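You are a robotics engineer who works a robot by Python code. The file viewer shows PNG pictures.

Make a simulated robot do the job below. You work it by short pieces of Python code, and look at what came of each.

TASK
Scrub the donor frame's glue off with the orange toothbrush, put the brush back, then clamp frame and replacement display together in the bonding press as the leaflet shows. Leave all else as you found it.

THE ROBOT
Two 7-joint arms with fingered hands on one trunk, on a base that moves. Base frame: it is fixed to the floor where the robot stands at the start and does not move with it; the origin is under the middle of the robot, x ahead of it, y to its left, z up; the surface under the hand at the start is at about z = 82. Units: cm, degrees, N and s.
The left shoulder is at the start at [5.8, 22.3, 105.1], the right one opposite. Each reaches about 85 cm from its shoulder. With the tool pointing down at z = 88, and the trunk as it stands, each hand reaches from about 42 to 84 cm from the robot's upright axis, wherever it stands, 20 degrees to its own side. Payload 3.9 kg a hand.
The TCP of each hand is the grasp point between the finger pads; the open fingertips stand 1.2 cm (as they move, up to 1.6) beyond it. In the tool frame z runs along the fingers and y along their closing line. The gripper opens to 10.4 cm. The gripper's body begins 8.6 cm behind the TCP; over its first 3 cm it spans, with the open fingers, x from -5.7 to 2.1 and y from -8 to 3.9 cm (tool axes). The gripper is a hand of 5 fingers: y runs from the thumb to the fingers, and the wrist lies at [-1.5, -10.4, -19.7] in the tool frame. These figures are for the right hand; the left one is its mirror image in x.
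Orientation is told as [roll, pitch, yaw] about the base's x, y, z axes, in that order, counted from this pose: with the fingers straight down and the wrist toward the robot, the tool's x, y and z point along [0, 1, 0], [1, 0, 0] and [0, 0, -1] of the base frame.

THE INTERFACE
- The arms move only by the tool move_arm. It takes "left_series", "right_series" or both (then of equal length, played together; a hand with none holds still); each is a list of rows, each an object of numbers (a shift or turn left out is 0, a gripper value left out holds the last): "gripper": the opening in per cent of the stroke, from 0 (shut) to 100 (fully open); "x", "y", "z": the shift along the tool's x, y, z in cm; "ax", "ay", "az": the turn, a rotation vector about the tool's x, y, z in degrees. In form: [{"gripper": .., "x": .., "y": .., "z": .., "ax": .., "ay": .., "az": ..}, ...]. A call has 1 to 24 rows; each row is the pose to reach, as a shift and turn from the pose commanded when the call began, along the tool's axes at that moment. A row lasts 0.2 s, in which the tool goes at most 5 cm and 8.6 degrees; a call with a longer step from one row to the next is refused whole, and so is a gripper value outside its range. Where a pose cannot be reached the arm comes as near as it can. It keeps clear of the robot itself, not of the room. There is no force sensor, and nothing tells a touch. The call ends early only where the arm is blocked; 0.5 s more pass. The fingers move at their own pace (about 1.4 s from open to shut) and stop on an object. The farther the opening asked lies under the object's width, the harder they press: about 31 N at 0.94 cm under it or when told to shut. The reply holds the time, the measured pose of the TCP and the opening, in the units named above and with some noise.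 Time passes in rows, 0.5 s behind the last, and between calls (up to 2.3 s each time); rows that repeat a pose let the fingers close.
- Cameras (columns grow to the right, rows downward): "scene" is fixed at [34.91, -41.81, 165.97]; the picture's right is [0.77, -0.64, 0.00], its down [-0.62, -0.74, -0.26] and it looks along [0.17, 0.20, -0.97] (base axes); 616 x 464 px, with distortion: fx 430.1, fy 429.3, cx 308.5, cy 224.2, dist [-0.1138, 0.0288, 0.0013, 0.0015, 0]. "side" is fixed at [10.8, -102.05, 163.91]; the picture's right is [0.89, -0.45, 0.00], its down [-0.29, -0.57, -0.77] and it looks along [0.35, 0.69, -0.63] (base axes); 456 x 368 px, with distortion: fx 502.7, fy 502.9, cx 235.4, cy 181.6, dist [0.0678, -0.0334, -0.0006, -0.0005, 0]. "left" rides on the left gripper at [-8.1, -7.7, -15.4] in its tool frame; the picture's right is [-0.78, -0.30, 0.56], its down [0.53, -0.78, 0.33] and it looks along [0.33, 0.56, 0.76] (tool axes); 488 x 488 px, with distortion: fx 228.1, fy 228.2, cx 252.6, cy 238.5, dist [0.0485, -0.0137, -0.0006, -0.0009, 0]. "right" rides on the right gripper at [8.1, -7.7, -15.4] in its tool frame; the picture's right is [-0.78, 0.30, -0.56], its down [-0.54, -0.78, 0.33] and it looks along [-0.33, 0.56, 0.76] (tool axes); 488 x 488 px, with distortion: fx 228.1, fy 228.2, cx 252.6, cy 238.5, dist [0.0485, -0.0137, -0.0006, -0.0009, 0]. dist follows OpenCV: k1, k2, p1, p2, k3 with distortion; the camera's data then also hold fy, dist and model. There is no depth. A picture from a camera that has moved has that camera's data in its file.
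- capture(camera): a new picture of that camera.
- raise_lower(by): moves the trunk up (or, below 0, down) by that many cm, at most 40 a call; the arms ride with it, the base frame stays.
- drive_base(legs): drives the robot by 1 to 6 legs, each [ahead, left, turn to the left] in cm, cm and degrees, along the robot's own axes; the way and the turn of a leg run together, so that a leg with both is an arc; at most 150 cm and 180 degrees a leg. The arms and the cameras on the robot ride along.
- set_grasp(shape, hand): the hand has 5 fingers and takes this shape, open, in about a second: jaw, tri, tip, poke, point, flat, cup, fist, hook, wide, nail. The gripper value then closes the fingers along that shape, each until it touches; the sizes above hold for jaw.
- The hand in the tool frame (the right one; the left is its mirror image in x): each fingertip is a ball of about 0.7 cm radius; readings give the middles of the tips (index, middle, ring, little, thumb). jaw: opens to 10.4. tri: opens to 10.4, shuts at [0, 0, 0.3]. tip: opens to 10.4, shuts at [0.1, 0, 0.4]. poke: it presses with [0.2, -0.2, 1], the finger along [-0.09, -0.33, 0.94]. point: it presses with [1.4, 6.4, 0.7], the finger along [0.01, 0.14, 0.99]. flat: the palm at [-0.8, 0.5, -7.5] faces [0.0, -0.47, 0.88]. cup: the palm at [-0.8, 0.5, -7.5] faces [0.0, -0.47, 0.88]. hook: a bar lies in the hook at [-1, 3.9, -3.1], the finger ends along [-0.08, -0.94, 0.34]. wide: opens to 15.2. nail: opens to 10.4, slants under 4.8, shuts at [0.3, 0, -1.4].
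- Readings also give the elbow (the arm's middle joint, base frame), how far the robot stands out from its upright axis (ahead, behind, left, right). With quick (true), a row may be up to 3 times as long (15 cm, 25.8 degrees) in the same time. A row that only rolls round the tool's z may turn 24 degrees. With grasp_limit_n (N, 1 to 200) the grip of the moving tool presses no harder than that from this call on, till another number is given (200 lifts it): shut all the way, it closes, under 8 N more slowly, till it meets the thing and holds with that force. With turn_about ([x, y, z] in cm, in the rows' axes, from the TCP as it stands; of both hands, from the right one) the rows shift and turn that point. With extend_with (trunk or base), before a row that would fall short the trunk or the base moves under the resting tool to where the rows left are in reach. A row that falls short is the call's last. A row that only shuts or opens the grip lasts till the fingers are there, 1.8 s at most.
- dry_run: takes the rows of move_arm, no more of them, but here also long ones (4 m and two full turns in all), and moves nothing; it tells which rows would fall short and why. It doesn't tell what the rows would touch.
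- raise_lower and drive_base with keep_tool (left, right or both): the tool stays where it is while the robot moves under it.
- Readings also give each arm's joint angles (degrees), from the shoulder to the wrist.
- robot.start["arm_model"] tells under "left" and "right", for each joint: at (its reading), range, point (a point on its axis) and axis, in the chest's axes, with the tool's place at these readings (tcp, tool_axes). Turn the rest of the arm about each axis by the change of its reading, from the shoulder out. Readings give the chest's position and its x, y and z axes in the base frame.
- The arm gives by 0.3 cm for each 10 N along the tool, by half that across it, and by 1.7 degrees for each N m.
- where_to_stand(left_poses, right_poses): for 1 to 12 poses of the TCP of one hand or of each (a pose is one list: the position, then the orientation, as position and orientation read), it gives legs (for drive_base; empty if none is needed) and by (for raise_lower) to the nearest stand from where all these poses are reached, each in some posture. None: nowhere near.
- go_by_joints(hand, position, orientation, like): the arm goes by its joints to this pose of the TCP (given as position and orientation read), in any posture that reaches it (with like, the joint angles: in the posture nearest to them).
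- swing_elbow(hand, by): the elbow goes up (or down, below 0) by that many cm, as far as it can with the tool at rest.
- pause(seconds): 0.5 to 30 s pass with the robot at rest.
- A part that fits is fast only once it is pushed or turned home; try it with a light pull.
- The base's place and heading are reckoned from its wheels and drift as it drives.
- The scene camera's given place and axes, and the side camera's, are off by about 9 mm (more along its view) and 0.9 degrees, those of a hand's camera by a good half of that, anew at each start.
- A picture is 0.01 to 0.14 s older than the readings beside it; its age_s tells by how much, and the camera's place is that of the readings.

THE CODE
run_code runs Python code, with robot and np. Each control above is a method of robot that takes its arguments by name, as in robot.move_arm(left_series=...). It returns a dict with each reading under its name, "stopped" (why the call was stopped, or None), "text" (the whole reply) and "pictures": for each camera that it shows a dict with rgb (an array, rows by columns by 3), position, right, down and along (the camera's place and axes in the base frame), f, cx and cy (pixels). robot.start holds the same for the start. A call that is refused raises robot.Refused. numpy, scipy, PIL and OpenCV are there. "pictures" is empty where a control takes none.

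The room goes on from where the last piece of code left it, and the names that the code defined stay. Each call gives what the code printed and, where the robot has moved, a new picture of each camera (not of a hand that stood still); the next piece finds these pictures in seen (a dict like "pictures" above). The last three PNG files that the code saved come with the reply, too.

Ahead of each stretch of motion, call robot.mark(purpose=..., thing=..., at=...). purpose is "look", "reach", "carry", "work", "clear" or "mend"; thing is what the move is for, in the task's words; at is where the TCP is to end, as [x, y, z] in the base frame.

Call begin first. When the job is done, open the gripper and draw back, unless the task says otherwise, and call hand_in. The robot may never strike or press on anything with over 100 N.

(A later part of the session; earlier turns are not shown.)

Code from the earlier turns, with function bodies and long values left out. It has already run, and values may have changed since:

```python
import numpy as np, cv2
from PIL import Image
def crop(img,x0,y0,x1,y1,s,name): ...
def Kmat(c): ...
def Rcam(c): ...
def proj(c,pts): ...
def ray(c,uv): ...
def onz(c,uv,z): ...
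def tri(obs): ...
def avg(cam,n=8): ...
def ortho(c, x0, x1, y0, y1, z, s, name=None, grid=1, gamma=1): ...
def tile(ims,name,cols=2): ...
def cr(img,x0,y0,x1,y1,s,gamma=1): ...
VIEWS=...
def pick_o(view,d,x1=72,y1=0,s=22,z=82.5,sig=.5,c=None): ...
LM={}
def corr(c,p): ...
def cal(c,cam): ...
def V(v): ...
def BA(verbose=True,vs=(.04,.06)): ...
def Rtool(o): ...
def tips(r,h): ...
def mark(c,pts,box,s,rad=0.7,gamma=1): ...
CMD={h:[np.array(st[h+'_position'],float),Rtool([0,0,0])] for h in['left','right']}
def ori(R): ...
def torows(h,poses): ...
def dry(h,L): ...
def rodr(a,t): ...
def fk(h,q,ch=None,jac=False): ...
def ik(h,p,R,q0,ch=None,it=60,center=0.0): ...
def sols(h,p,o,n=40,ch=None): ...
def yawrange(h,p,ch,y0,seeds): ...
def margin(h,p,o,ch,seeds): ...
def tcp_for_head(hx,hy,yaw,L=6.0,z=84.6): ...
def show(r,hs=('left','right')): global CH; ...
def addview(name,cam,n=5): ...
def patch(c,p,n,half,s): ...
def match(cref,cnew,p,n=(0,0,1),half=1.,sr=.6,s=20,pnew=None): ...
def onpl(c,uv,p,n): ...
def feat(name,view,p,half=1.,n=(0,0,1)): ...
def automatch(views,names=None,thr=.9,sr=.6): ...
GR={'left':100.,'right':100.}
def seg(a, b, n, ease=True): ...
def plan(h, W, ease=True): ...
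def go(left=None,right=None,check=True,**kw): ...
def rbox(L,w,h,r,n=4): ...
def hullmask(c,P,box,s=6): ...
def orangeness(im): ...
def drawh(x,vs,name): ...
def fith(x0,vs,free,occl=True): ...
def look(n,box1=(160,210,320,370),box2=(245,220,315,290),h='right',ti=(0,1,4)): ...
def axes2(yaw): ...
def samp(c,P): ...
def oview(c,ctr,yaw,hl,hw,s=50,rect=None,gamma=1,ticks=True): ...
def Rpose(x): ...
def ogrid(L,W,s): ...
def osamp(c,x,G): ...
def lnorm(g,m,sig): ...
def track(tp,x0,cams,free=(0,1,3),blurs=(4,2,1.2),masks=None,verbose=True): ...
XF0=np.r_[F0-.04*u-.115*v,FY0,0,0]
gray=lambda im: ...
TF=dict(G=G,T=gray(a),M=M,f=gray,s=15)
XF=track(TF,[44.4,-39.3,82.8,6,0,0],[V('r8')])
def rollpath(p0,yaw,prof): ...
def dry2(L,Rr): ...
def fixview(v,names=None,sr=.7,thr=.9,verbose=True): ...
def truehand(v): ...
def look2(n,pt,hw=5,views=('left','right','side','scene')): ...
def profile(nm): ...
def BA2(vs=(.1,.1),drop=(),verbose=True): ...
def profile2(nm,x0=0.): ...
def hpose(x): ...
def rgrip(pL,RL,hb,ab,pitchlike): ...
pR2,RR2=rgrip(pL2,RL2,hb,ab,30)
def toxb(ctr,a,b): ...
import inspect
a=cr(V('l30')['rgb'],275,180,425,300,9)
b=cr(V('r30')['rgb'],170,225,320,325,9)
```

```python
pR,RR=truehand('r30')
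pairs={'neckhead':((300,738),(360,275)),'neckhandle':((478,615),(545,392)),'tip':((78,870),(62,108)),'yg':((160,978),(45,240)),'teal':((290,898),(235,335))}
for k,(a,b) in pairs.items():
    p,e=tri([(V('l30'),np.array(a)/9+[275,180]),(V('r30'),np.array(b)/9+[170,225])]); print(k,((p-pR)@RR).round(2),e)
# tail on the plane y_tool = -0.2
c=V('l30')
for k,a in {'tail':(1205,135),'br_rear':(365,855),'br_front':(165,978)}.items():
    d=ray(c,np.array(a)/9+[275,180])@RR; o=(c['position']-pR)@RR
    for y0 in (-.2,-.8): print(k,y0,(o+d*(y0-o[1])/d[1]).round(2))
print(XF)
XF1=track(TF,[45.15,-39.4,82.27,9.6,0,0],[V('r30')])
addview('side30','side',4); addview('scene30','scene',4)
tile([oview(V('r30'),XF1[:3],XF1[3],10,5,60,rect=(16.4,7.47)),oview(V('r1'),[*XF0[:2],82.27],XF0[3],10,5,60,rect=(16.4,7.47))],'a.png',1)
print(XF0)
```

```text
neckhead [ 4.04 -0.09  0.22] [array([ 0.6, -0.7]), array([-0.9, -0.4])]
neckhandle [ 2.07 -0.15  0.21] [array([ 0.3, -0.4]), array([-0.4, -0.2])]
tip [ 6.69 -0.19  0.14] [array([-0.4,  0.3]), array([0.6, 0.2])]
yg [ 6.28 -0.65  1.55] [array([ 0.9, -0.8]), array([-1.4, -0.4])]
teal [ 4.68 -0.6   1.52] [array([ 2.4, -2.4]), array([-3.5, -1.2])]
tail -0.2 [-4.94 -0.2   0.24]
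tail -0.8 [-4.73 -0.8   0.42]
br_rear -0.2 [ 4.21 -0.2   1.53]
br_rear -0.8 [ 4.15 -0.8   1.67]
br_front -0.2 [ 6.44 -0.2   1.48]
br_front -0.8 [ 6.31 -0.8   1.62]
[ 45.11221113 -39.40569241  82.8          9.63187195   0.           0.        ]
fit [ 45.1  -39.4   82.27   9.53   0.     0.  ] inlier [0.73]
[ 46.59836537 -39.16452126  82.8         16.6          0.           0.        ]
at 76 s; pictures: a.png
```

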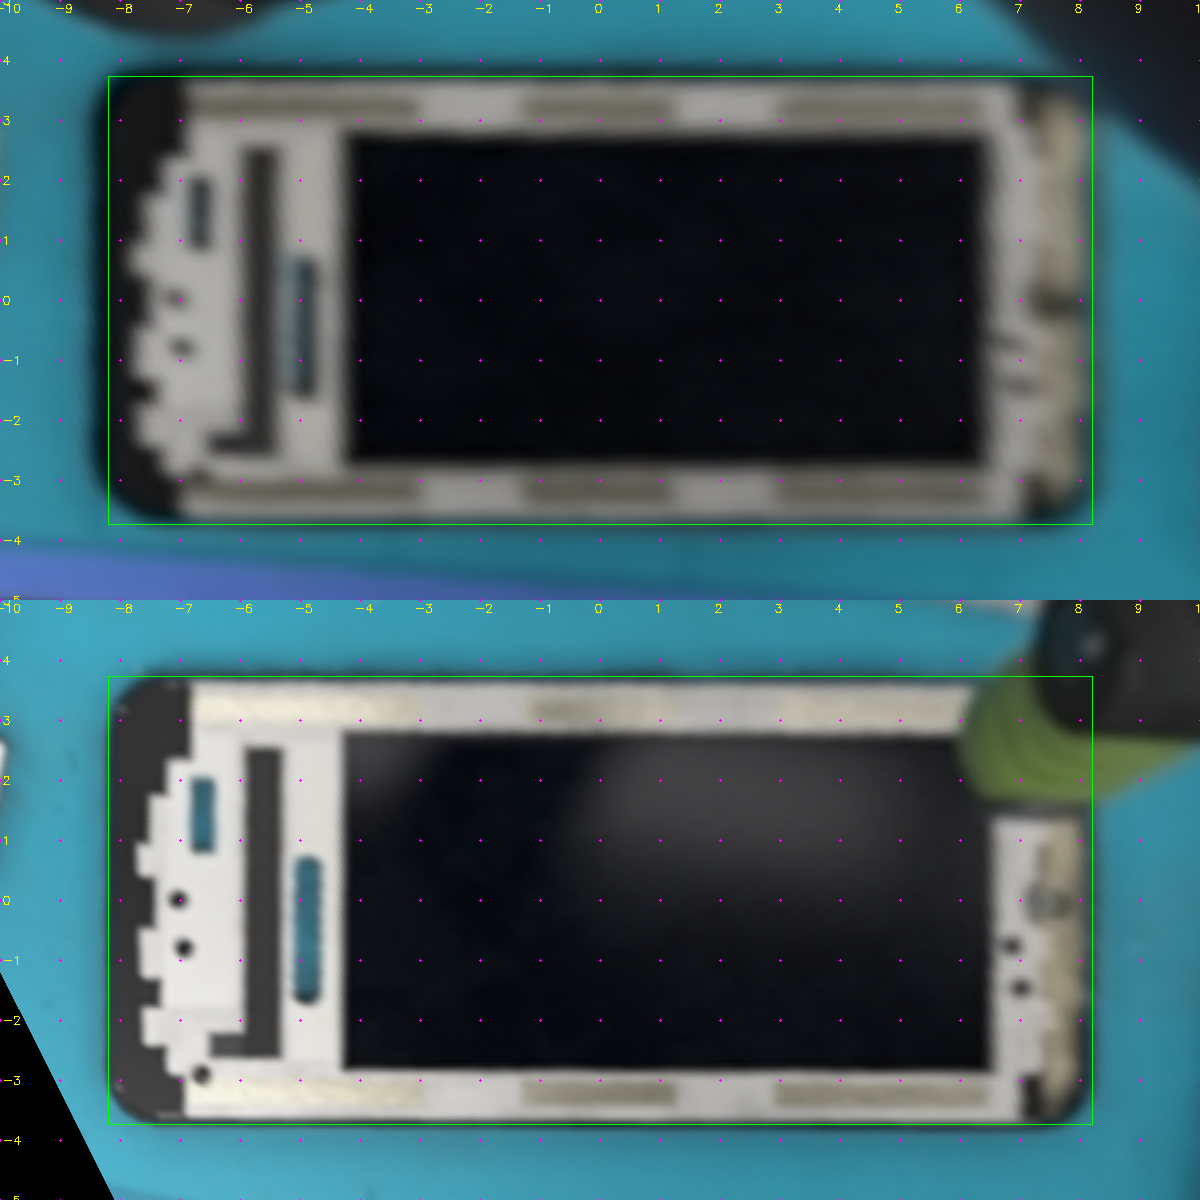

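```python
from scipy.spatial.transform import Rotation as Rot
FC=np.array([45.1,-39.4,82.27]); FY=9.55; fu,fv=axes2(FY); print(fu,fv)
BR=np.array([5.35,-.15,1.5])
def Rscrub(a): return Rtool([0,0,FY+90])@Rot.from_euler('y',-a,degrees=True).as_matrix()
print(Rscrub(5).round(3), ori(Rscrub(5)))
def brpos(u,v,h,a=5): return FC+u*fu+v*fv+np.array([0,0,h])-Rscrub(a)@BR
print(brpos(7.6,0,0))
WR=[(brpos(7.6,0,2.0),Rscrub(5),None,18)]
print(robot.dry_run(right_series=torows('right',plan('right',WR)))['text'])
for yw in (-80,-65,-50):
    WL=[(FC-3.5*fu+[0,0,1.3],[0,0,yw],30,18)]
    print(yw,robot.dry_run(left_series=torows('left',plan('left',WL)),right_series=torows('right',plan('right',WR)))['text'][:600])
```

```text
[ 0.16590824 -0.98614119  0.        ] [0.98614119 0.16590824 0.        ]
[[-0.982 -0.166  0.086]
 [-0.165  0.986  0.014]
 [-0.087  0.    -0.996]] [-5.    0.   99.55]
[ 51.46287375 -45.88421022  84.23057527]
every row is in reach
right fingertips at the last pose, as now bent (base frame): [[50.5, -45.0, 85.8], [52.2, -44.7, 85.9], [53.5, -46.1, 92.9], [54.6, -46.0, 93.5], [51.7, -47.2, 85.9]]
-80 left hand would fall short: row 16, 17, 18 (row 16: joint 2 at its end (1 is at the shoulder); short by 0.4 cm and 1.0 degrees; no clear posture reaches the last pose from here; it does with the base 0.0 cm ahead and -10.0 to the left; it does with the tool turned by [-9.0, -12.0, 0.0] degrees about the base axes; with extend_with the robot looks for a place from which the rows are in reach)
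left fingertips at the last pose, as now bent (base frame): [[44.0, -38.2, 83.3], [45.6, -38.0, 83.3], [46.7, -34.8, 89.2], [47.9, -34.5, 89.9], [44.0, -33.6, 83.4]]
right fingertips at the last pose, as n
-65 left hand would fall short: row 16, 17, 18 (row 16: joint 2 at its end (1 is at the shoulder); short by 0.6 cm and 2.0 degrees; no clear posture reaches the last pose from here; it does with the base 0.0 cm ahead and -10.0 to the left; it does with the tool turned by [-14.0, -6.0, 0.0] degrees about the base axes; with extend_with the robot looks for a place from which the rows are in reach)
left fingertips at the last pose, as now bent (base frame): [[44.6, -38.2, 83.3], [46.1, -37.6, 83.3], [46.4, -34.2, 89.2], [47.4, -33.6, 89.9], [43.4, -33.8, 83.4]]
right fingertips at the last pose, as n
-50 left hand would fall short: row 15, 16, 17, 18 (row 15: joint 2 at its end (1 is at the shoulder); short by 0.4 cm and 1.0 degrees; no clear posture reaches the last pose from here; it does with the base -7.1 cm ahead and -7.1 to the left; it does with the tool turned by [-15.0, 1.0, 0.0] degrees about the base axes; with extend_with the robot looks for a place from which the rows are in reach)
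left fingertips at the last pose, as now bent (base frame): [[45.2, -38.1, 83.3], [46.5, -37.1, 83.3], [45.8, -33.8, 89.2], [46.7, -32.9, 89.9], [42.9, -34.1, 83.4]]
right fingertips at the last pose, a
at 76 s; pictures: scene, side
```

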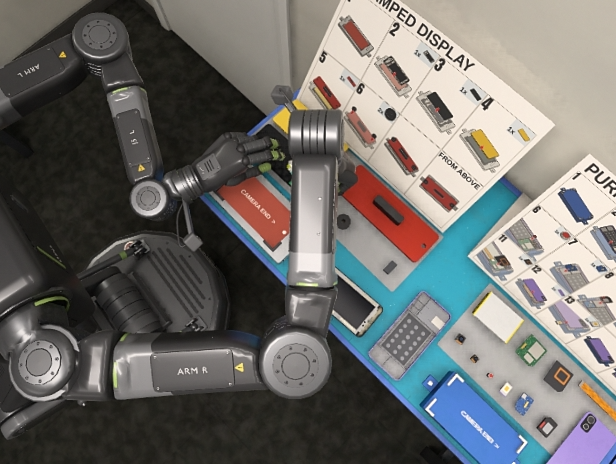

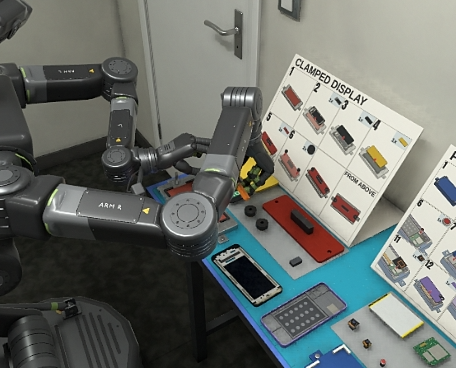

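```python
def Rt(yw,t): return Rtool([0,0,yw])@Rot.from_euler('y',t,degrees=True).as_matrix()
for yw in (-80,-60,-40,-20,10):
  for t in (-25,-12,12,25):
    R=Rt(yw,t); out=[]
    for uu in (-3.5,-1.5,1):
        WL=[(FC+uu*fu+[0,0,1.2],R,30,18)]
        out.append(robot.dry_run(left_series=torows('left',plan('left',WL)),right_series=torows('right',plan('right',WR)))['text'].startswith('every'))
    print(yw,t,R[:,2].round(2),out)
print(robot.start['arm_model']['left'])
```

```text
-80 -25 [-0.42 -0.07 -0.91] [False, False, False]
-80 -12 [-0.2  -0.04 -0.98] [False, False, False]
-80 12 [ 0.2   0.04 -0.98] [False, False, False]
-80 25 [ 0.42  0.07 -0.91] [False, False, False]
-60 -25 [-0.37 -0.21 -0.91] [False, False, False]
-60 -12 [-0.18 -0.1  -0.98] [False, False, False]
-60 12 [ 0.18  0.1  -0.98] [False, False, False]
-60 25 [ 0.37  0.21 -0.91] [False, False, False]
-40 -25 [-0.27 -0.32 -0.91] [True, False, False]
-40 -12 [-0.13 -0.16 -0.98] [False, False, False]
-40 12 [ 0.13  0.16 -0.98] [False, False, False]
-40 25 [ 0.27  0.32 -0.91] [False, False, False]
-20 -25 [-0.14 -0.4  -0.91] [True, False, False]
-20 -12 [-0.07 -0.2  -0.98] [False, False, False]
-20 12 [ 0.07  0.2  -0.98] [False, False, False]
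-20 25 [ 0.14  0.4  -0.91] [False, False, False]
10 -25 [ 0.07 -0.42 -0.91] [False, False, False]
10 -12 [ 0.04 -0.2  -0.98] [False, False, False]
10 12 [-0.04  0.2  -0.98] [False, False, False]
10 25 [-0.07  0.42 -0.91] [False, False, False]
{'at': [102.32, 2.89, -59.24, 92.86, 53.24, -115.18, 71.88], 'range': [[-66.0, 170.0], [-23.0, 147.0], [-147.0, 147.0], [2.0, 144.0], [-164.0, 164.0], [-115.0, 115.0], [-172.0, 172.0]], 'point': [[3.89, 15.56, 0.02], [3.89, 22.51, 0.01], [13.48, 23.01, 2.11], [35.72, 22.45, 8.03], [36.54, 14.16, 13.34], [34.15, -3.5, 23.61], [38.15, -3.51, 19.83]], 'axis': [[-0.0003, -1.0, 0.0019], [-0.2143, 0.0019, 0.9768], [-0.9755, -0.0506, -0.2139], [0.2092, -0.5125, -0.8328], [0.116, 0.8587, -0.4992], [-0.6527, -0.313, -0.69], [-0.7269, 0.002, 0.6867]], 'slides': [False, False, False, False, False, False, False], 'tcp': [47.75, -5.05, 5.91], 'tool_axes': [[0.0001, 1.0, -0.0028], [0.9859, 0.0004, 0.1673], [0.1673, -0.0028, -0.9859]]}
at 76 s; pictures: scene, side
```

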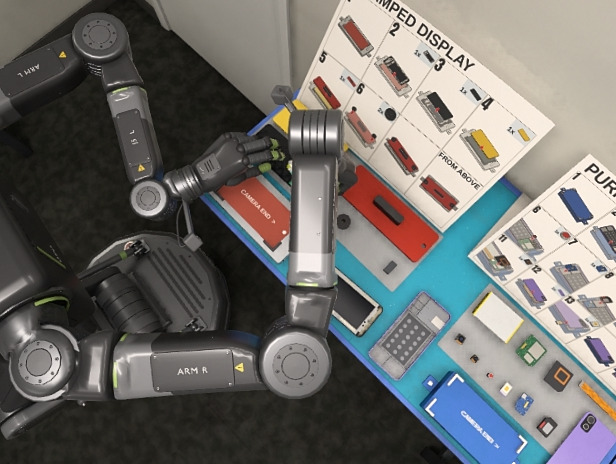

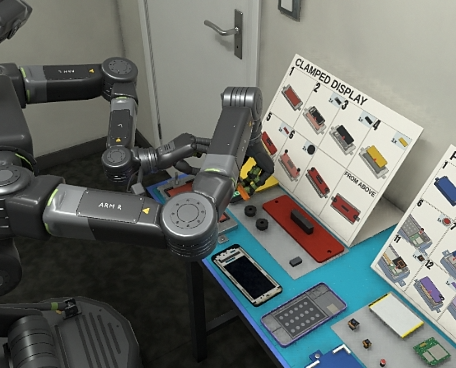

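```python
mL=np.array([.76,2.34,.39]); tL=np.array([-.05,-2.27,.32])
def Rlean(yw,t):
    a=mL-tL; a/=np.linalg.norm(a)
    R=Rtool([0,0,yw]); 
    R=R@Rot.from_rotvec(a*np.radians(t)).as_matrix()
    # level the two contact points (thumb 0.15 higher because of its nail)
    for i in range(3):
        e=(R@tL)[2]-(R@mL)[2]-.12; ax=np.cross(R@a,[0,0,1]); ax/=np.linalg.norm(ax)
        R=Rot.from_rotvec(-ax*(-e/4.7)).as_matrix()@R
    return R
for yw in (-60,-50,-40,-30,-20):
  for t in (-10,-15,-20,-25):
    R=Rlean(yw,t); out=[]
    for uu in (-5.5,-4.5,-3.5):
        WL=[(FC+uu*fu+[0,0,1.2],R,30,18)]
        out.append(int(robot.dry_run(left_series=torows('left',plan('left',WL)),right_series=torows('right',plan('right',WR)))['text'].startswith('every')))
    print(yw,t,R[:,2].round(2),round((R@tL)[2]-(R@mL)[2],2),out)
```

```text
-60 -10 [-0.14 -0.1  -0.98] 0.12 [1, 0, 0]
-60 -15 [-0.2  -0.16 -0.97] 0.12 [1, 0, 0]
-60 -20 [-0.27 -0.21 -0.94] 0.12 [1, 1, 0]
-60 -25 [-0.33 -0.27 -0.91] 0.12 [1, 1, 1]
-50 -10 [-0.12 -0.13 -0.98] 0.12 [1, 0, 0]
-50 -15 [-0.17 -0.19 -0.97] 0.12 [1, 1, 0]
-50 -20 [-0.23 -0.26 -0.94] 0.12 [1, 1, 1]
-50 -25 [-0.28 -0.32 -0.91] 0.12 [1, 1, 1]
-40 -10 [-0.1  -0.15 -0.98] 0.12 [0, 0, 0]
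-40 -15 [-0.14 -0.22 -0.97] 0.12 [1, 1, 0]
-40 -20 [-0.18 -0.29 -0.94] 0.12 [1, 1, 1]
-40 -25 [-0.22 -0.36 -0.91] 0.12 [1, 1, 1]
-30 -10 [-0.07 -0.16 -0.98] 0.12 [0, 0, 0]
-30 -15 [-0.1  -0.24 -0.97] 0.12 [1, 0, 0]
-30 -20 [-0.13 -0.32 -0.94] 0.12 [1, 1, 0]
-30 -25 [-0.15 -0.39 -0.91] 0.12 [1, 1, 1]
-20 -10 [-0.04 -0.17 -0.98] 0.12 [0, 0, 0]
-20 -15 [-0.05 -0.25 -0.97] 0.12 [0, 0, 0]
-20 -20 [-0.07 -0.34 -0.94] 0.12 [1, 0, 0]
-20 -25 [-0.08 -0.41 -0.91] 0.12 [1, 1, 1]
at 76 s; pictures: scene, side
```

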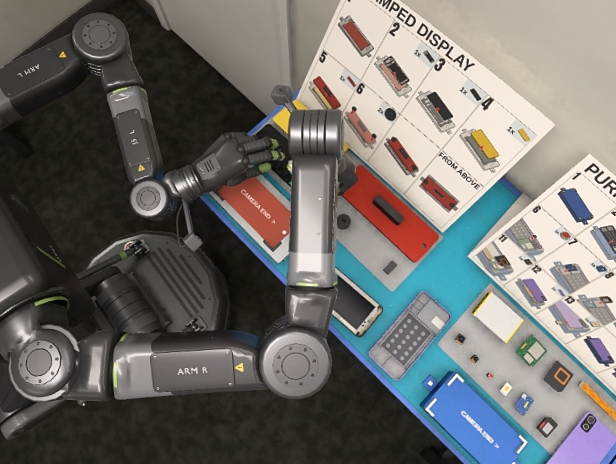

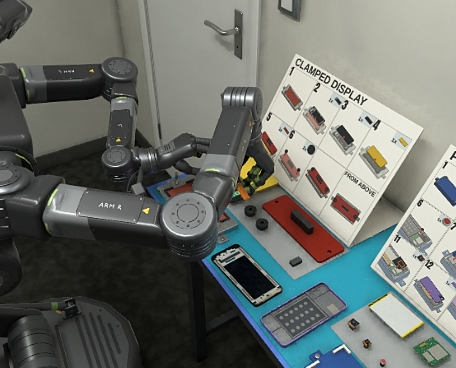

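```python
def spl(h,W,n,delay=0):
    # smooth path through waypoints W=[(pos,R|ori|None,grip|None),...], n rows
    from scipy.interpolate import PchipInterpolator
    from scipy.spatial.transform import Slerp
    P=[CMD[h][0]];Rs=[CMD[h][1]];G=[GR[h]]
    for p,o,g in W:
        P.append(P[-1] if p is None else np.array(p,float)); Rs.append(Rs[-1] if o is None else (np.array(o) if np.ndim(o)==2 else Rtool(o))); G.append(G[-1] if g is None else g)
    d=[max(np.linalg.norm(P[i+1]-P[i])/3.5,np.degrees(Rot.from_matrix(Rs[i+1]@Rs[i].T).magnitude())/8,.3) for i in range(len(P)-1)]
    t=np.r_[0,np.cumsum(d)]/sum(d); s=np.arange(1,n+1)/n; s=np.clip(.6*s+.4*(3*s*s-2*s**3),0,1)
    pp=PchipInterpolator(t,np.array(P))(s); rr=Slerp(t,Rot.from_matrix(Rs))(np.minimum(s,t[-1])).as_matrix(); gg=np.interp(s,t,G)
    return [(P[0],Rs[0],G[0])]*delay+[(pp[i],rr[i],float(gg[i])) for i in range(n)]
def slerp(A,B,s): return Rot.from_rotvec(Rot.from_matrix(B@A.T).as_rotvec()*s).as_matrix()@A
RLs=Rlean(-50,-20); cL=(mL+tL)/2
pLc=FC-4.5*fu+np.array([0,0,.81])-RLs@cL   # nominal first touch
print(pLc)
R0=CMD['right'][1]; L0=CMD['left'][1]
SR=spl('right',[([52.2,-36,89.5],slerp(R0,Rscrub(5),.65),None),(brpos(7.6,0,1.3),Rscrub(5),None)],18)
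SL=spl('left',[([45.5,-29.5,90.5],slerp(L0,RLs,.8),None),(pLc+[0,0,1.3],RLs,30)],14,delay=6)
robot.mark(purpose='carry',thing='orange toothbrush',at=brpos(7.6,0,1.3).round(1).tolist())
r=go(left=SL,right=SR)
look2(31,FC+2*fu,10,('left','right'))
```

```text
[ 44.15487153 -35.05932901  83.53216615]
t 80.1 stopped None base [-0.18, 0.06, -0.2] chest [2.11, -0.31, 105.62]
left [43.88, -35.13, 84.63] [-20.0, -2.6, -49.1] cmd [ 44.15 -35.06  84.83] [-23.2 -26.7 -32.4] w 2.9 q [ 94. -21. -87.  59.  75. -48.  40.]
   tips [[-0.83, 2.26, 0.34], [0.76, 2.34, 0.39], [2.54, -0.73, -5.49], [3.75, -0.83, -6.17], [-0.05, -2.27, 0.32]]
right [51.53, -45.33, 85.54] [-7.8, 27.8, 92.4] cmd [ 51.41 -45.52  85.45] [ -4.4   0.6 101.9] w 0.67 q [ 88.  66. -68.  83.  91. -92. -80.]
   tips [[0.91, 1.0, 0.43], [-0.86, 1.1, 0.55], [-2.44, -0.41, -6.54], [-3.73, -0.61, -6.97], [0.0, -1.39, 0.27]]
at 80 s; pictures: scene, right, left, side, a.png
```

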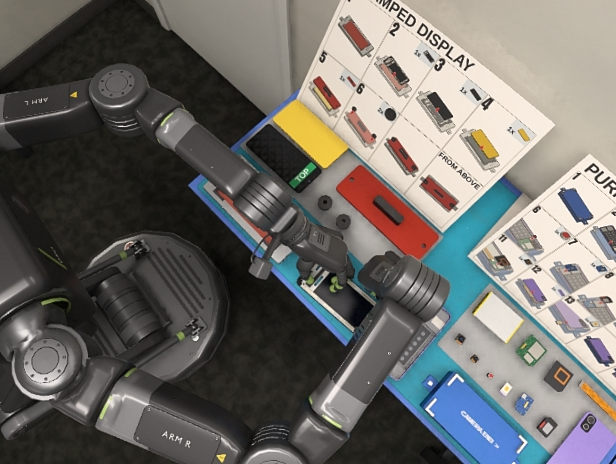

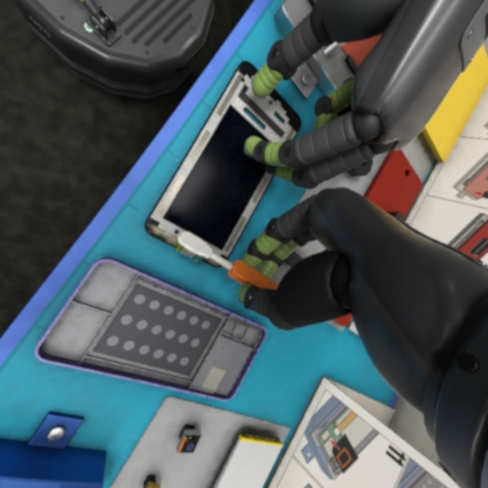

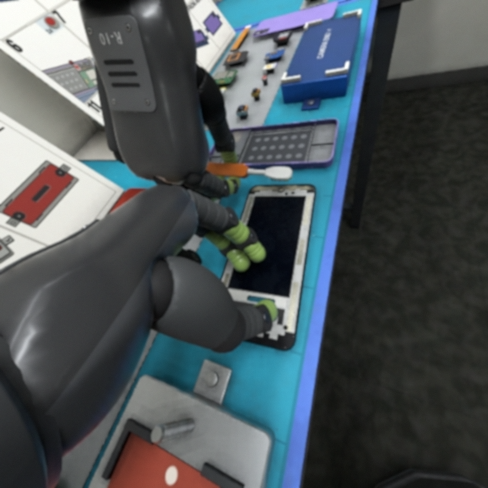

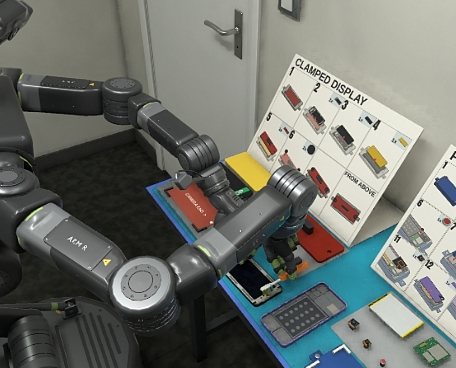

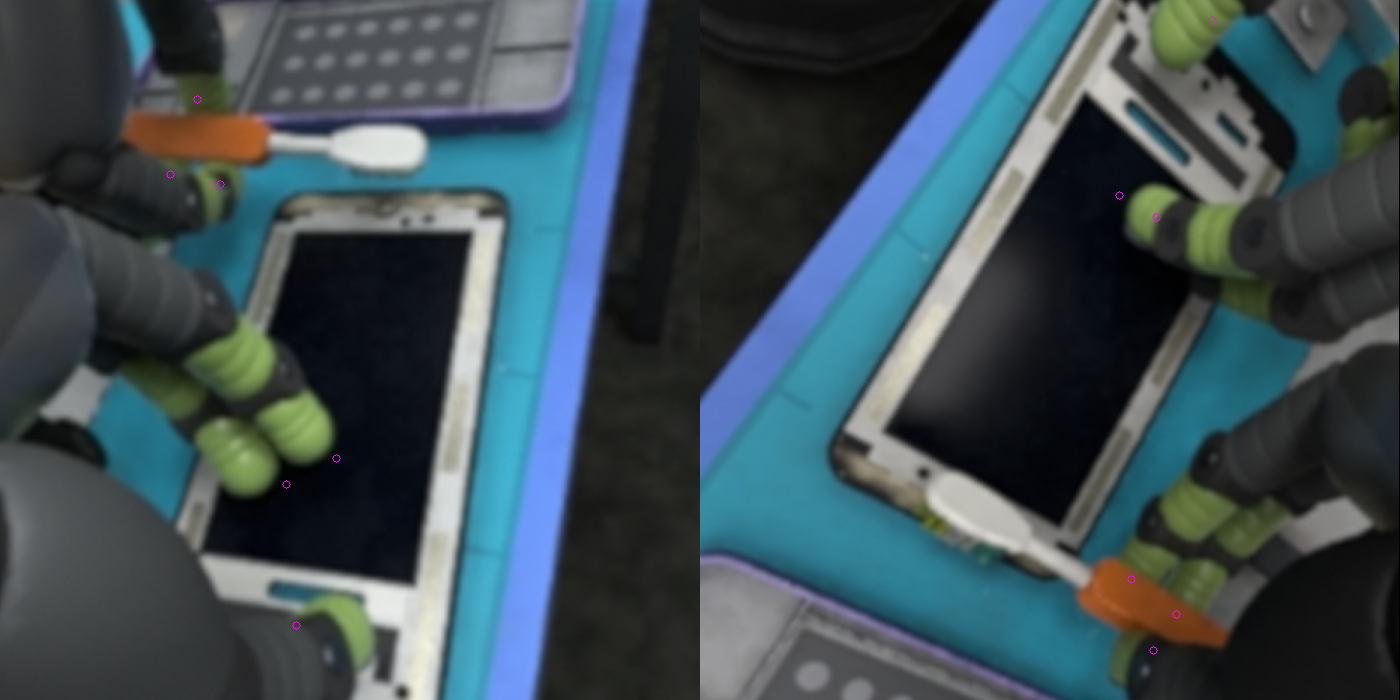

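```python
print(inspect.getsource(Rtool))
R0=np.array([[0,1,0],[1,0,0],[0,0,-1.]])
import types,builtins
used=set()
def names(co):
    s=set(co.co_names)
    for k in co.co_consts:
        if isinstance(k,types.CodeType): s|=names(k)
    return s
for k_,f_ in list(globals().items()):
    if isinstance(f_,types.FunctionType) and f_.__globals__ is globals(): used|=names(f_.__code__)
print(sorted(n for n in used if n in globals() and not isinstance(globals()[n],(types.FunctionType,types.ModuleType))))
print(ori(CMD['left'][1]),ori(CMD['right'][1]),ori(Rscrub(5)))
for v_ in ('l31','r31'):
    fixview(v_); print(truehand(v_)[0].round(2),ori(truehand(v_)[1]).round(1))
x1=track(TF,[45.1,-39.4,82.27,9.55,0,0],[V('r31')]); x2=track(TF,[45.1,-39.4,82.27,9.55,0,0],[V('l31')]); x3=track(TF,[45.1,-39.4,82.27,9.55,0,0],[V('l31'),V('r31')],free=(0,1,2,3))
look2(31,FC+2*fu,10,('left','right'))
```

```text
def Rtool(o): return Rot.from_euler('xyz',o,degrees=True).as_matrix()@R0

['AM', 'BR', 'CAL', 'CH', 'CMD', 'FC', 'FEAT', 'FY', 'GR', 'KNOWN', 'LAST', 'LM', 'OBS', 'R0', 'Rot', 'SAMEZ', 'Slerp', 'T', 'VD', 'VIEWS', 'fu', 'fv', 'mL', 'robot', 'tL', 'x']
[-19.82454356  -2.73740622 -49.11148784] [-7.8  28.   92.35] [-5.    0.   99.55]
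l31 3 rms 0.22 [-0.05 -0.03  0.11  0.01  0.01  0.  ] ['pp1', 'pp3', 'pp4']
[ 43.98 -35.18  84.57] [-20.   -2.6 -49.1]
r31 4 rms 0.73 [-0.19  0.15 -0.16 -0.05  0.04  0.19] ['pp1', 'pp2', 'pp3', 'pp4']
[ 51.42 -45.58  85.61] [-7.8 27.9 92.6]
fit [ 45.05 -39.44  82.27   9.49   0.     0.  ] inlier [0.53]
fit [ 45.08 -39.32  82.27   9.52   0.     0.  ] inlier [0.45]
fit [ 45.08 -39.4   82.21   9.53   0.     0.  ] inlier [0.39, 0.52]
at 80 s; pictures: a.png
```

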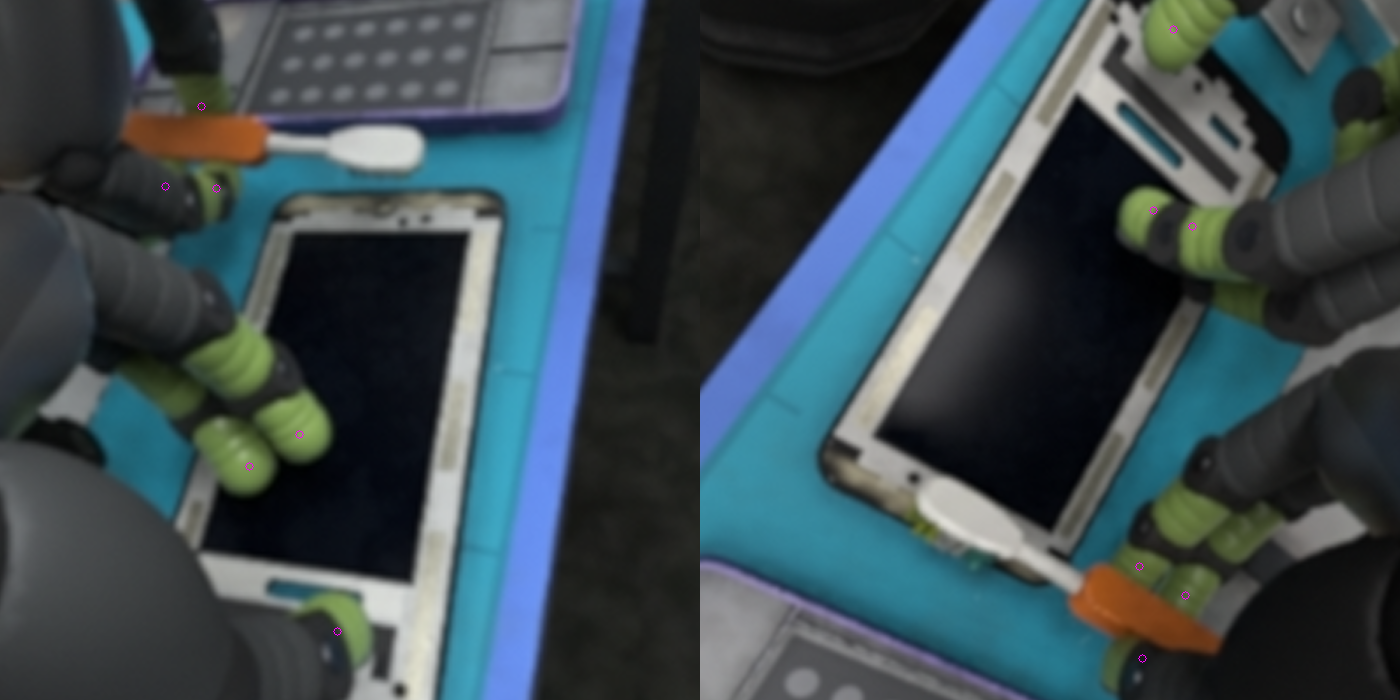

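```python
def brushcmp(vs,name='a.png'):
    ims=[]
    for v_ in vs:
        im=cr(V(v_)['rgb'],170,225,320,325,4.6)
        for q in ((360,275),(545,392),(62,108),(610,320),(515,430)):
            cv2.circle(im,(int(q[0]*4.6/9),int(q[1]*4.6/9)),3,(255,0,255),1)
        cv2.putText(im,v_,(5,15),0,.6,(255,255,0),1); ims.append(im)
    tile(ims,name)
brushcmp(['r30','r31'])
```

```text
at 80 s; pictures: a.png
```

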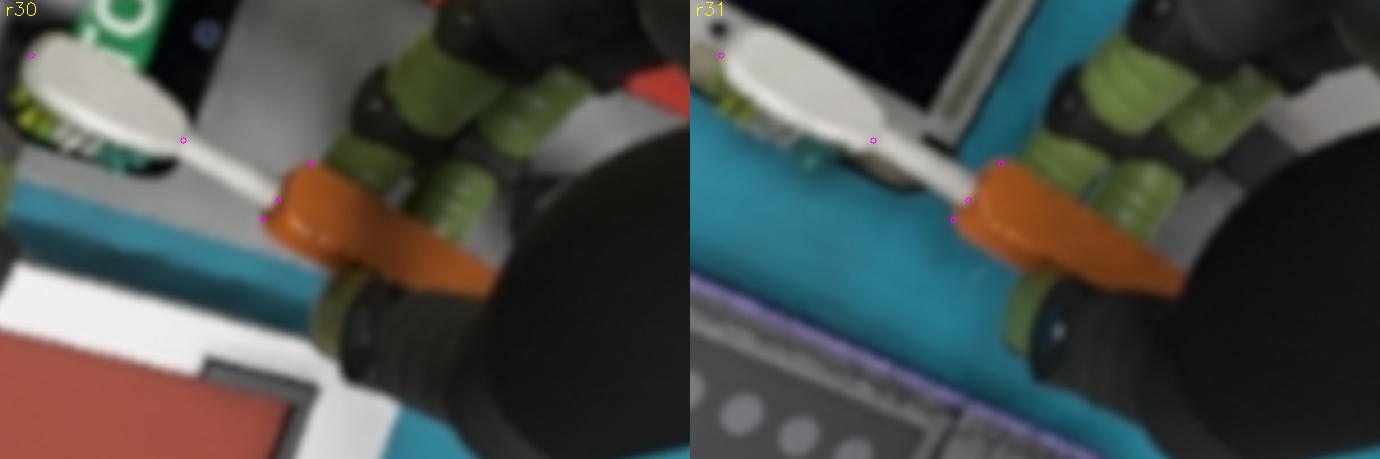

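```python
a=cr(V('l31')['rgb'],195,145,305,205,12); b=cr(V('r31')['rgb'],170,225,280,285,12)
tile([a,b],'a.png',1)
```

```text
at 80 s; pictures: a.png
```

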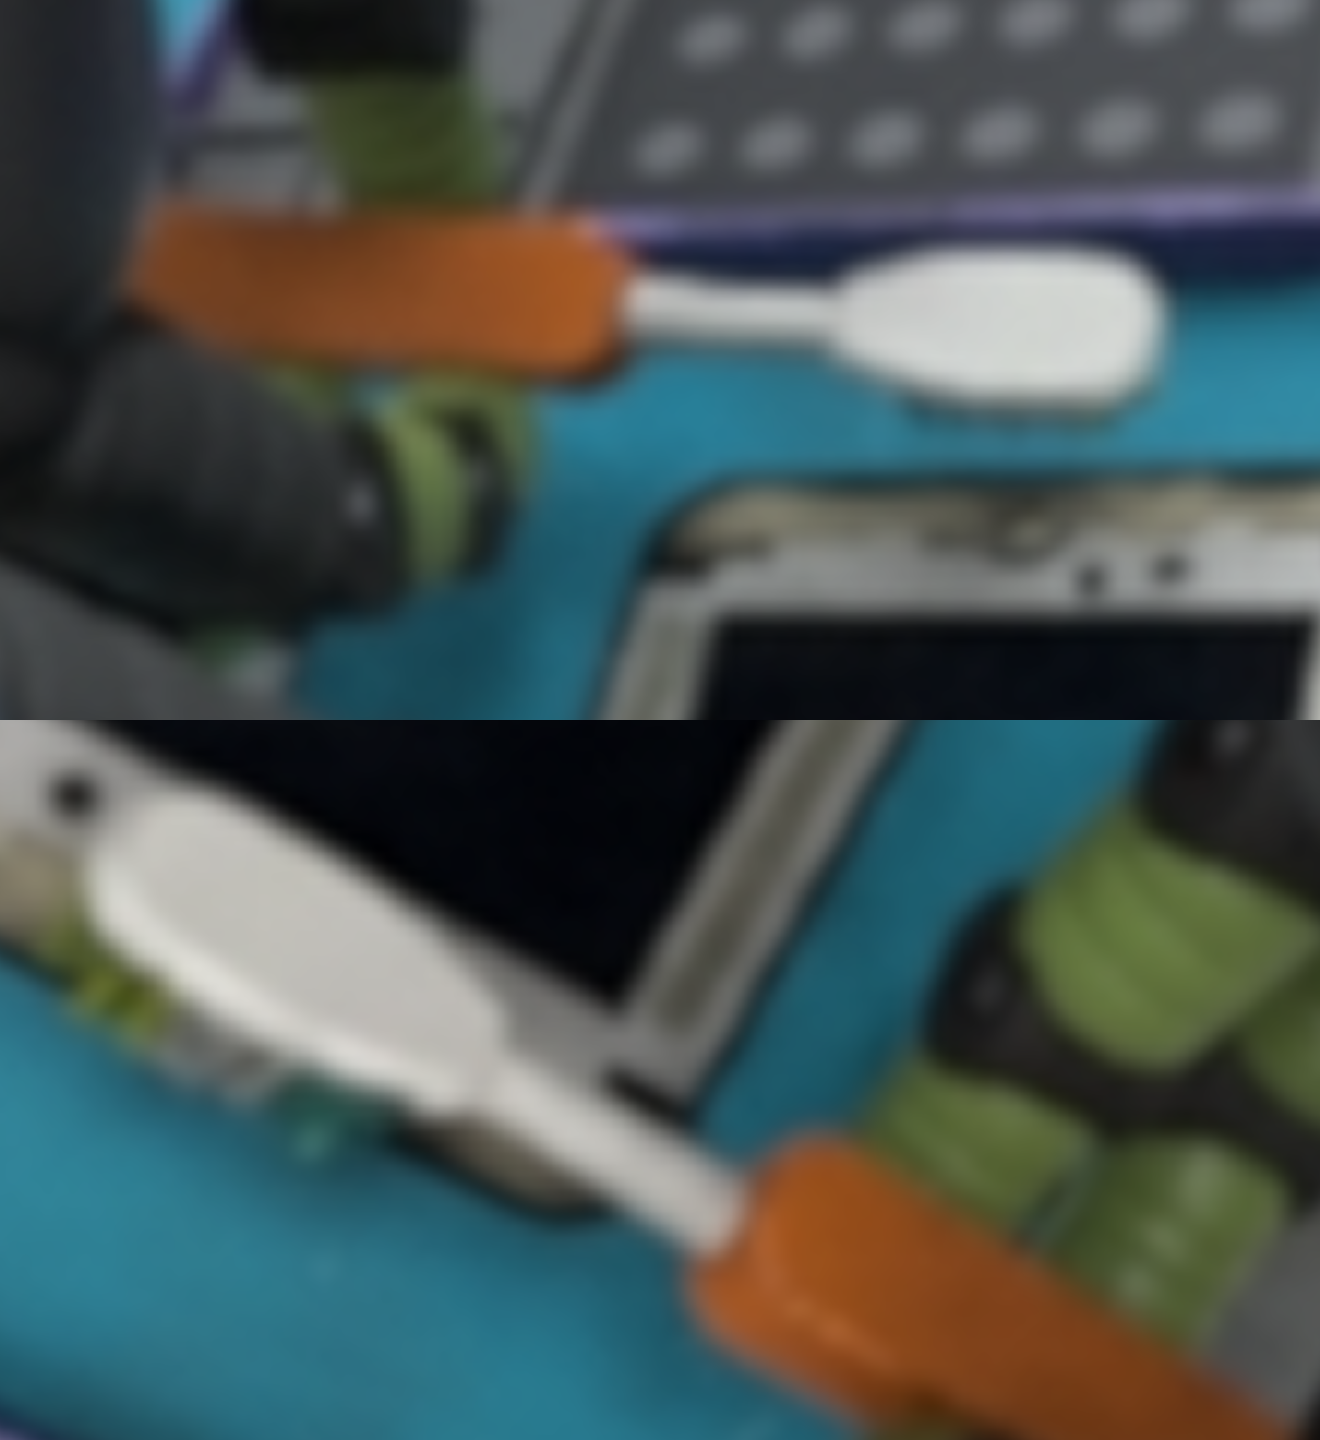

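```python
pR,RR=truehand('r31')
for k,(a,b) in {'neckhead':((835,318),(482,358)),'neckhandle':((628,308),(728,502)),'tip':((1163,325),(112,125))}.items():
    p,e=tri([(V('l31'),np.array(a)/12+[195,145]),(V('r31'),np.array(b)/12+[170,225])]); print(k,((p-pR)@RR).round(2),e)
```

```text
neckhead [ 4.13 -0.3   0.25] [array([0.4, 0.1]), array([0.6, 0.2])]
neckhandle [ 2.22 -0.24  0.32] [array([0.3, 0.1]), array([0.4, 0.2])]
tip [ 6.87 -0.39 -0.04] [array([-0.4, -0. ]), array([-0.6, -0.2])]
at 80 s; pictures: none, as the robot has not moved
```

```python
FC=np.array([45.08,-39.4,82.25]); BR=np.array([5.45,-.22,1.4])
robot.mark(purpose='reach',thing="donor frame's glue",at=brpos(7.6,0,.2,7).round(1).tolist())
SR=spl('right',[(brpos(7.6,0,.9,7),slerp(CMD['right'][1],Rscrub(7),.75),None),(brpos(7.6,0,.2,7),Rscrub(7),None)],6)
SL=spl('left',[([44.2,-35.0,83.45],None,None)],5)
r=go(left=SL,right=SR)
look2(32,FC+2*fu,10,('left','right'))
for v_ in ('l32','r32'):
    fixview(v_); print(truehand(v_)[0].round(2),ori(truehand(v_)[1]).round(1))
x3=track(TF,[45.1,-39.4,82.27,9.55,0,0],[V('l32'),V('r32')],free=(0,1,2,3))
brushcmp(['r31','r32'],'b.png')
```

```text
t 81.7 stopped None base [-0.18, 0.06, -0.2] chest [1.9, -0.33, 105.9]
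left [44.01, -35.06, 83.85] [-20.0, -3.0, -49.3] cmd [ 44.2  -35.    83.45] [-19.8  -2.7 -49.1] w 3.01 q [ 92. -21. -88.  59.  74. -47.  40.]
   tips [[-0.83, 2.26, 0.34], [0.94, 2.32, 0.44], [2.54, -0.73, -5.49], [3.75, -0.83, -6.17], [-0.05, -2.27, 0.32]]
right [51.67, -45.83, 84.58] [-6.9, -0.2, 99.5] cmd [ 51.47 -45.81  84.5 ] [-7.   0.  99.6] w 0.65 q [  84.   61.  -62.   56.  114. -100. -104.]
   tips [[0.91, 1.0, 0.43], [-0.86, 1.1, 0.55], [-2.44, -0.41, -6.54], [-3.73, -0.61, -6.97], [0.0, -1.39, 0.27]]
l32 2 rms 0.25 [ 0.01 -0.15  0.04 -0.03 -0.03  0.  ] ['pp1', 'pp3']
[ 44.04 -35.22  83.9 ] [-20.   -3.  -49.3]
r32 8 rms 0.22 [-0.28  0.04 -0.24  0.04  0.   -0.06] ['L6', 'L2x', 'Lp3', 'L5', 'pp1', 'pp2', 'n1b', 'pp4']
[ 51.45 -46.13  84.55] [-6.9 -0.2 99.4]
fit [ 45.11 -39.38  82.25   9.52   0.     0.  ] inlier [0.44, 0.39]
at 82 s; pictures: scene, right, left, side, a.png, b.png
```

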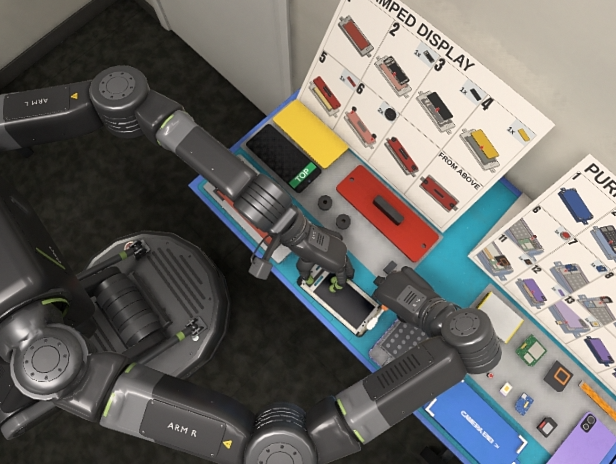

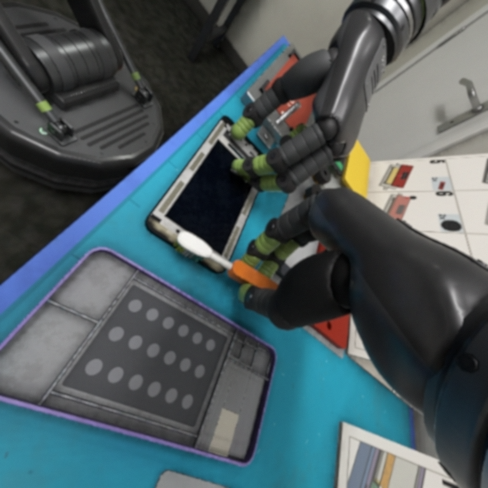

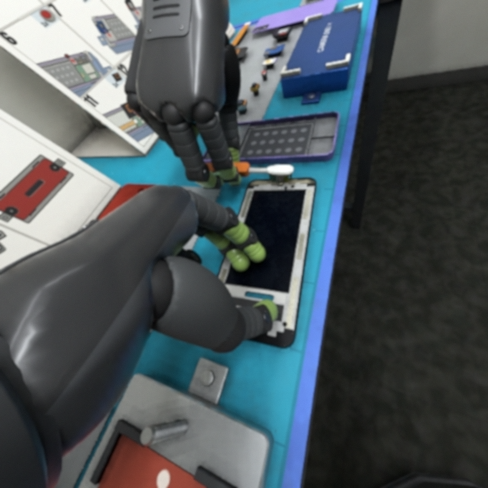

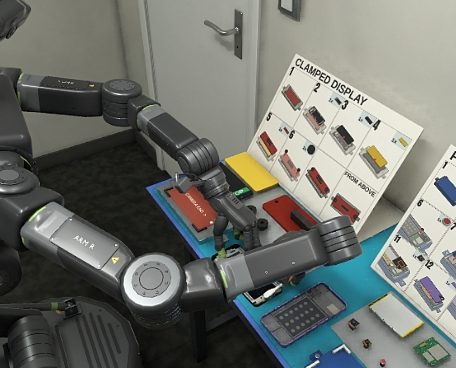

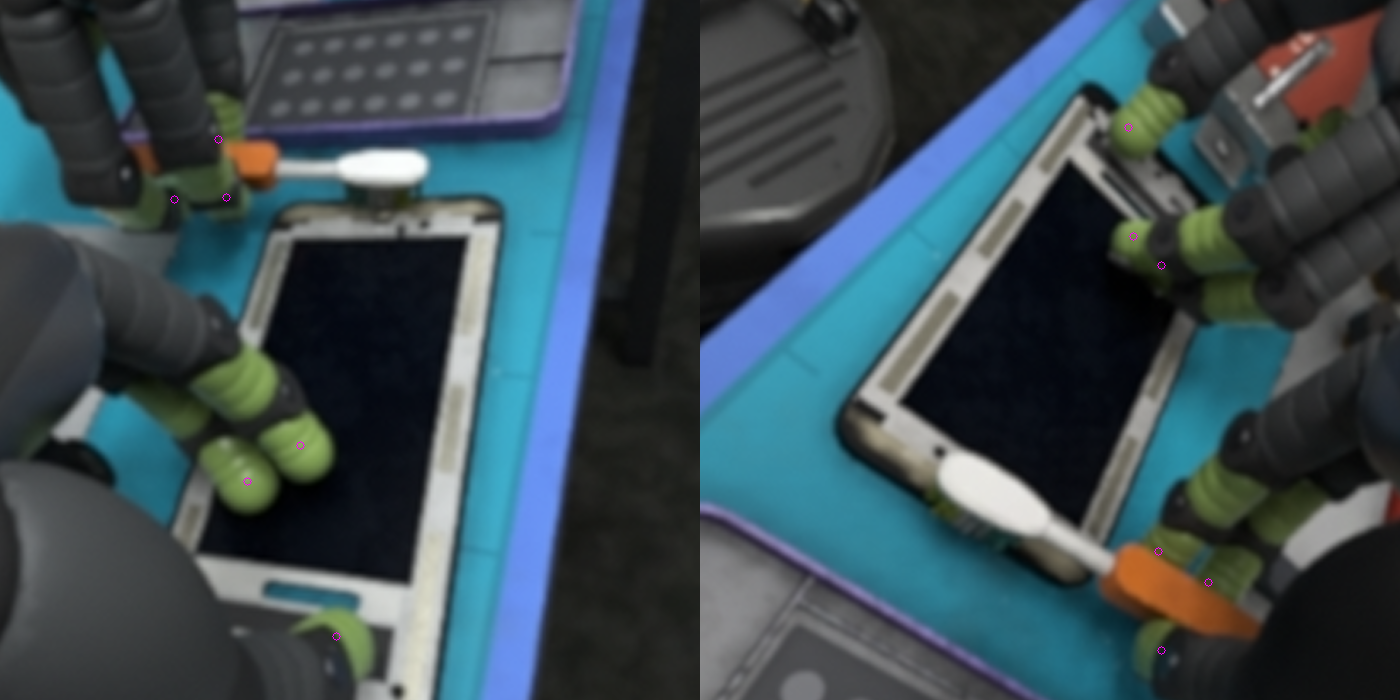

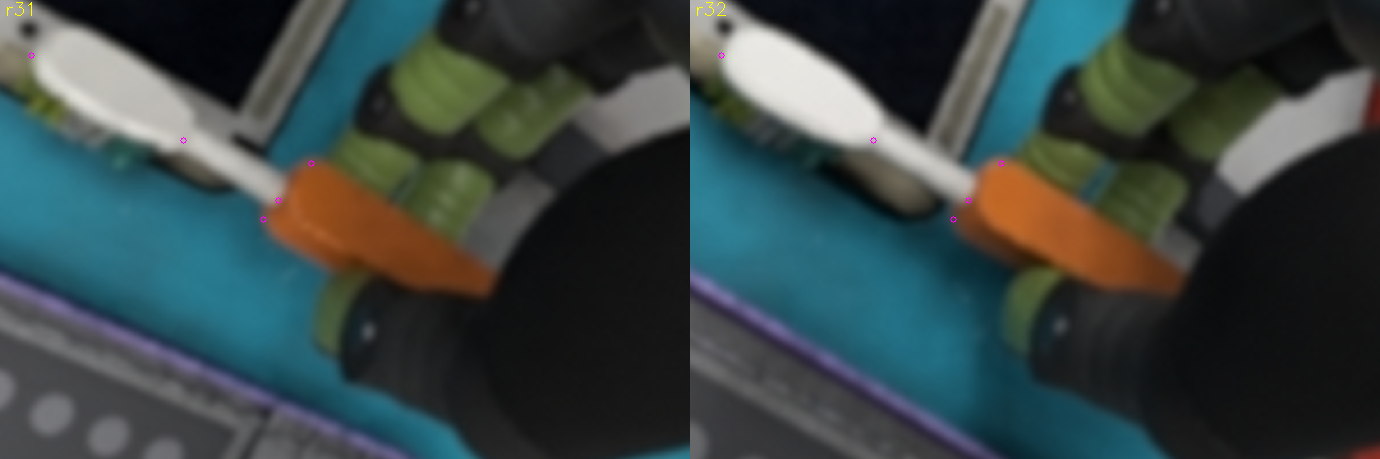

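```python
for v_ in ('l32','r32','l31','r31'):
    xx=track(TF,[45.1,-39.4,82.27,9.55,0,0],[V(v_)],free=(0,1,2,3)); p_,R_=truehand(v_); h_=VIEWS[v_]['cam']
    T_=p_+np.array(VIEWS[v_]['rd'][h_+'_fingertips'])[[0,1,4]]@R_.T
    if h_=='right': T_=np.vstack([T_,p_+R_@BR])
    print(v_,np.c_[(T_-xx[:3])@fu,(T_-xx[:3])@fv,T_[:,2]-xx[2]].round(2).tolist())
a=cr(V('l32')['rgb'],215,150,325,210,12); b=cr(V('r32')['rgb'],205,105,315,195,8)
tile([a,b],'a.png',1)
```

```text
fit [ 45.06 -39.3   82.39   9.58   0.     0.  ] inlier [0.47]
l32 [[-1.8, 0.08, 1.59], [-2.56, 1.52, 0.9], [-6.04, -1.62, 1.11]]
fit [ 45.12 -39.32  82.16   9.4    0.     0.  ] inlier [0.39]
r32 [[6.77, 4.26, 1.86], [6.67, 6.03, 1.95], [9.16, 5.14, 2.12], [7.97, -0.13, 0.35]]
fit [ 45.04 -39.27  82.39   9.52   0.     0.  ] inlier [0.47]
l31 [[-1.82, 0.04, 2.24], [-2.5, 1.36, 1.66], [-6.06, -1.68, 1.79]]
fit [ 45.05 -39.44  82.27   9.49   0.     0.  ] inlier [0.53]
r31 [[6.39, 4.5, 2.39], [6.46, 6.28, 2.45], [8.46, 5.13, 3.75], [7.66, -0.05, 1.57]]
at 82 s; pictures: a.png
```

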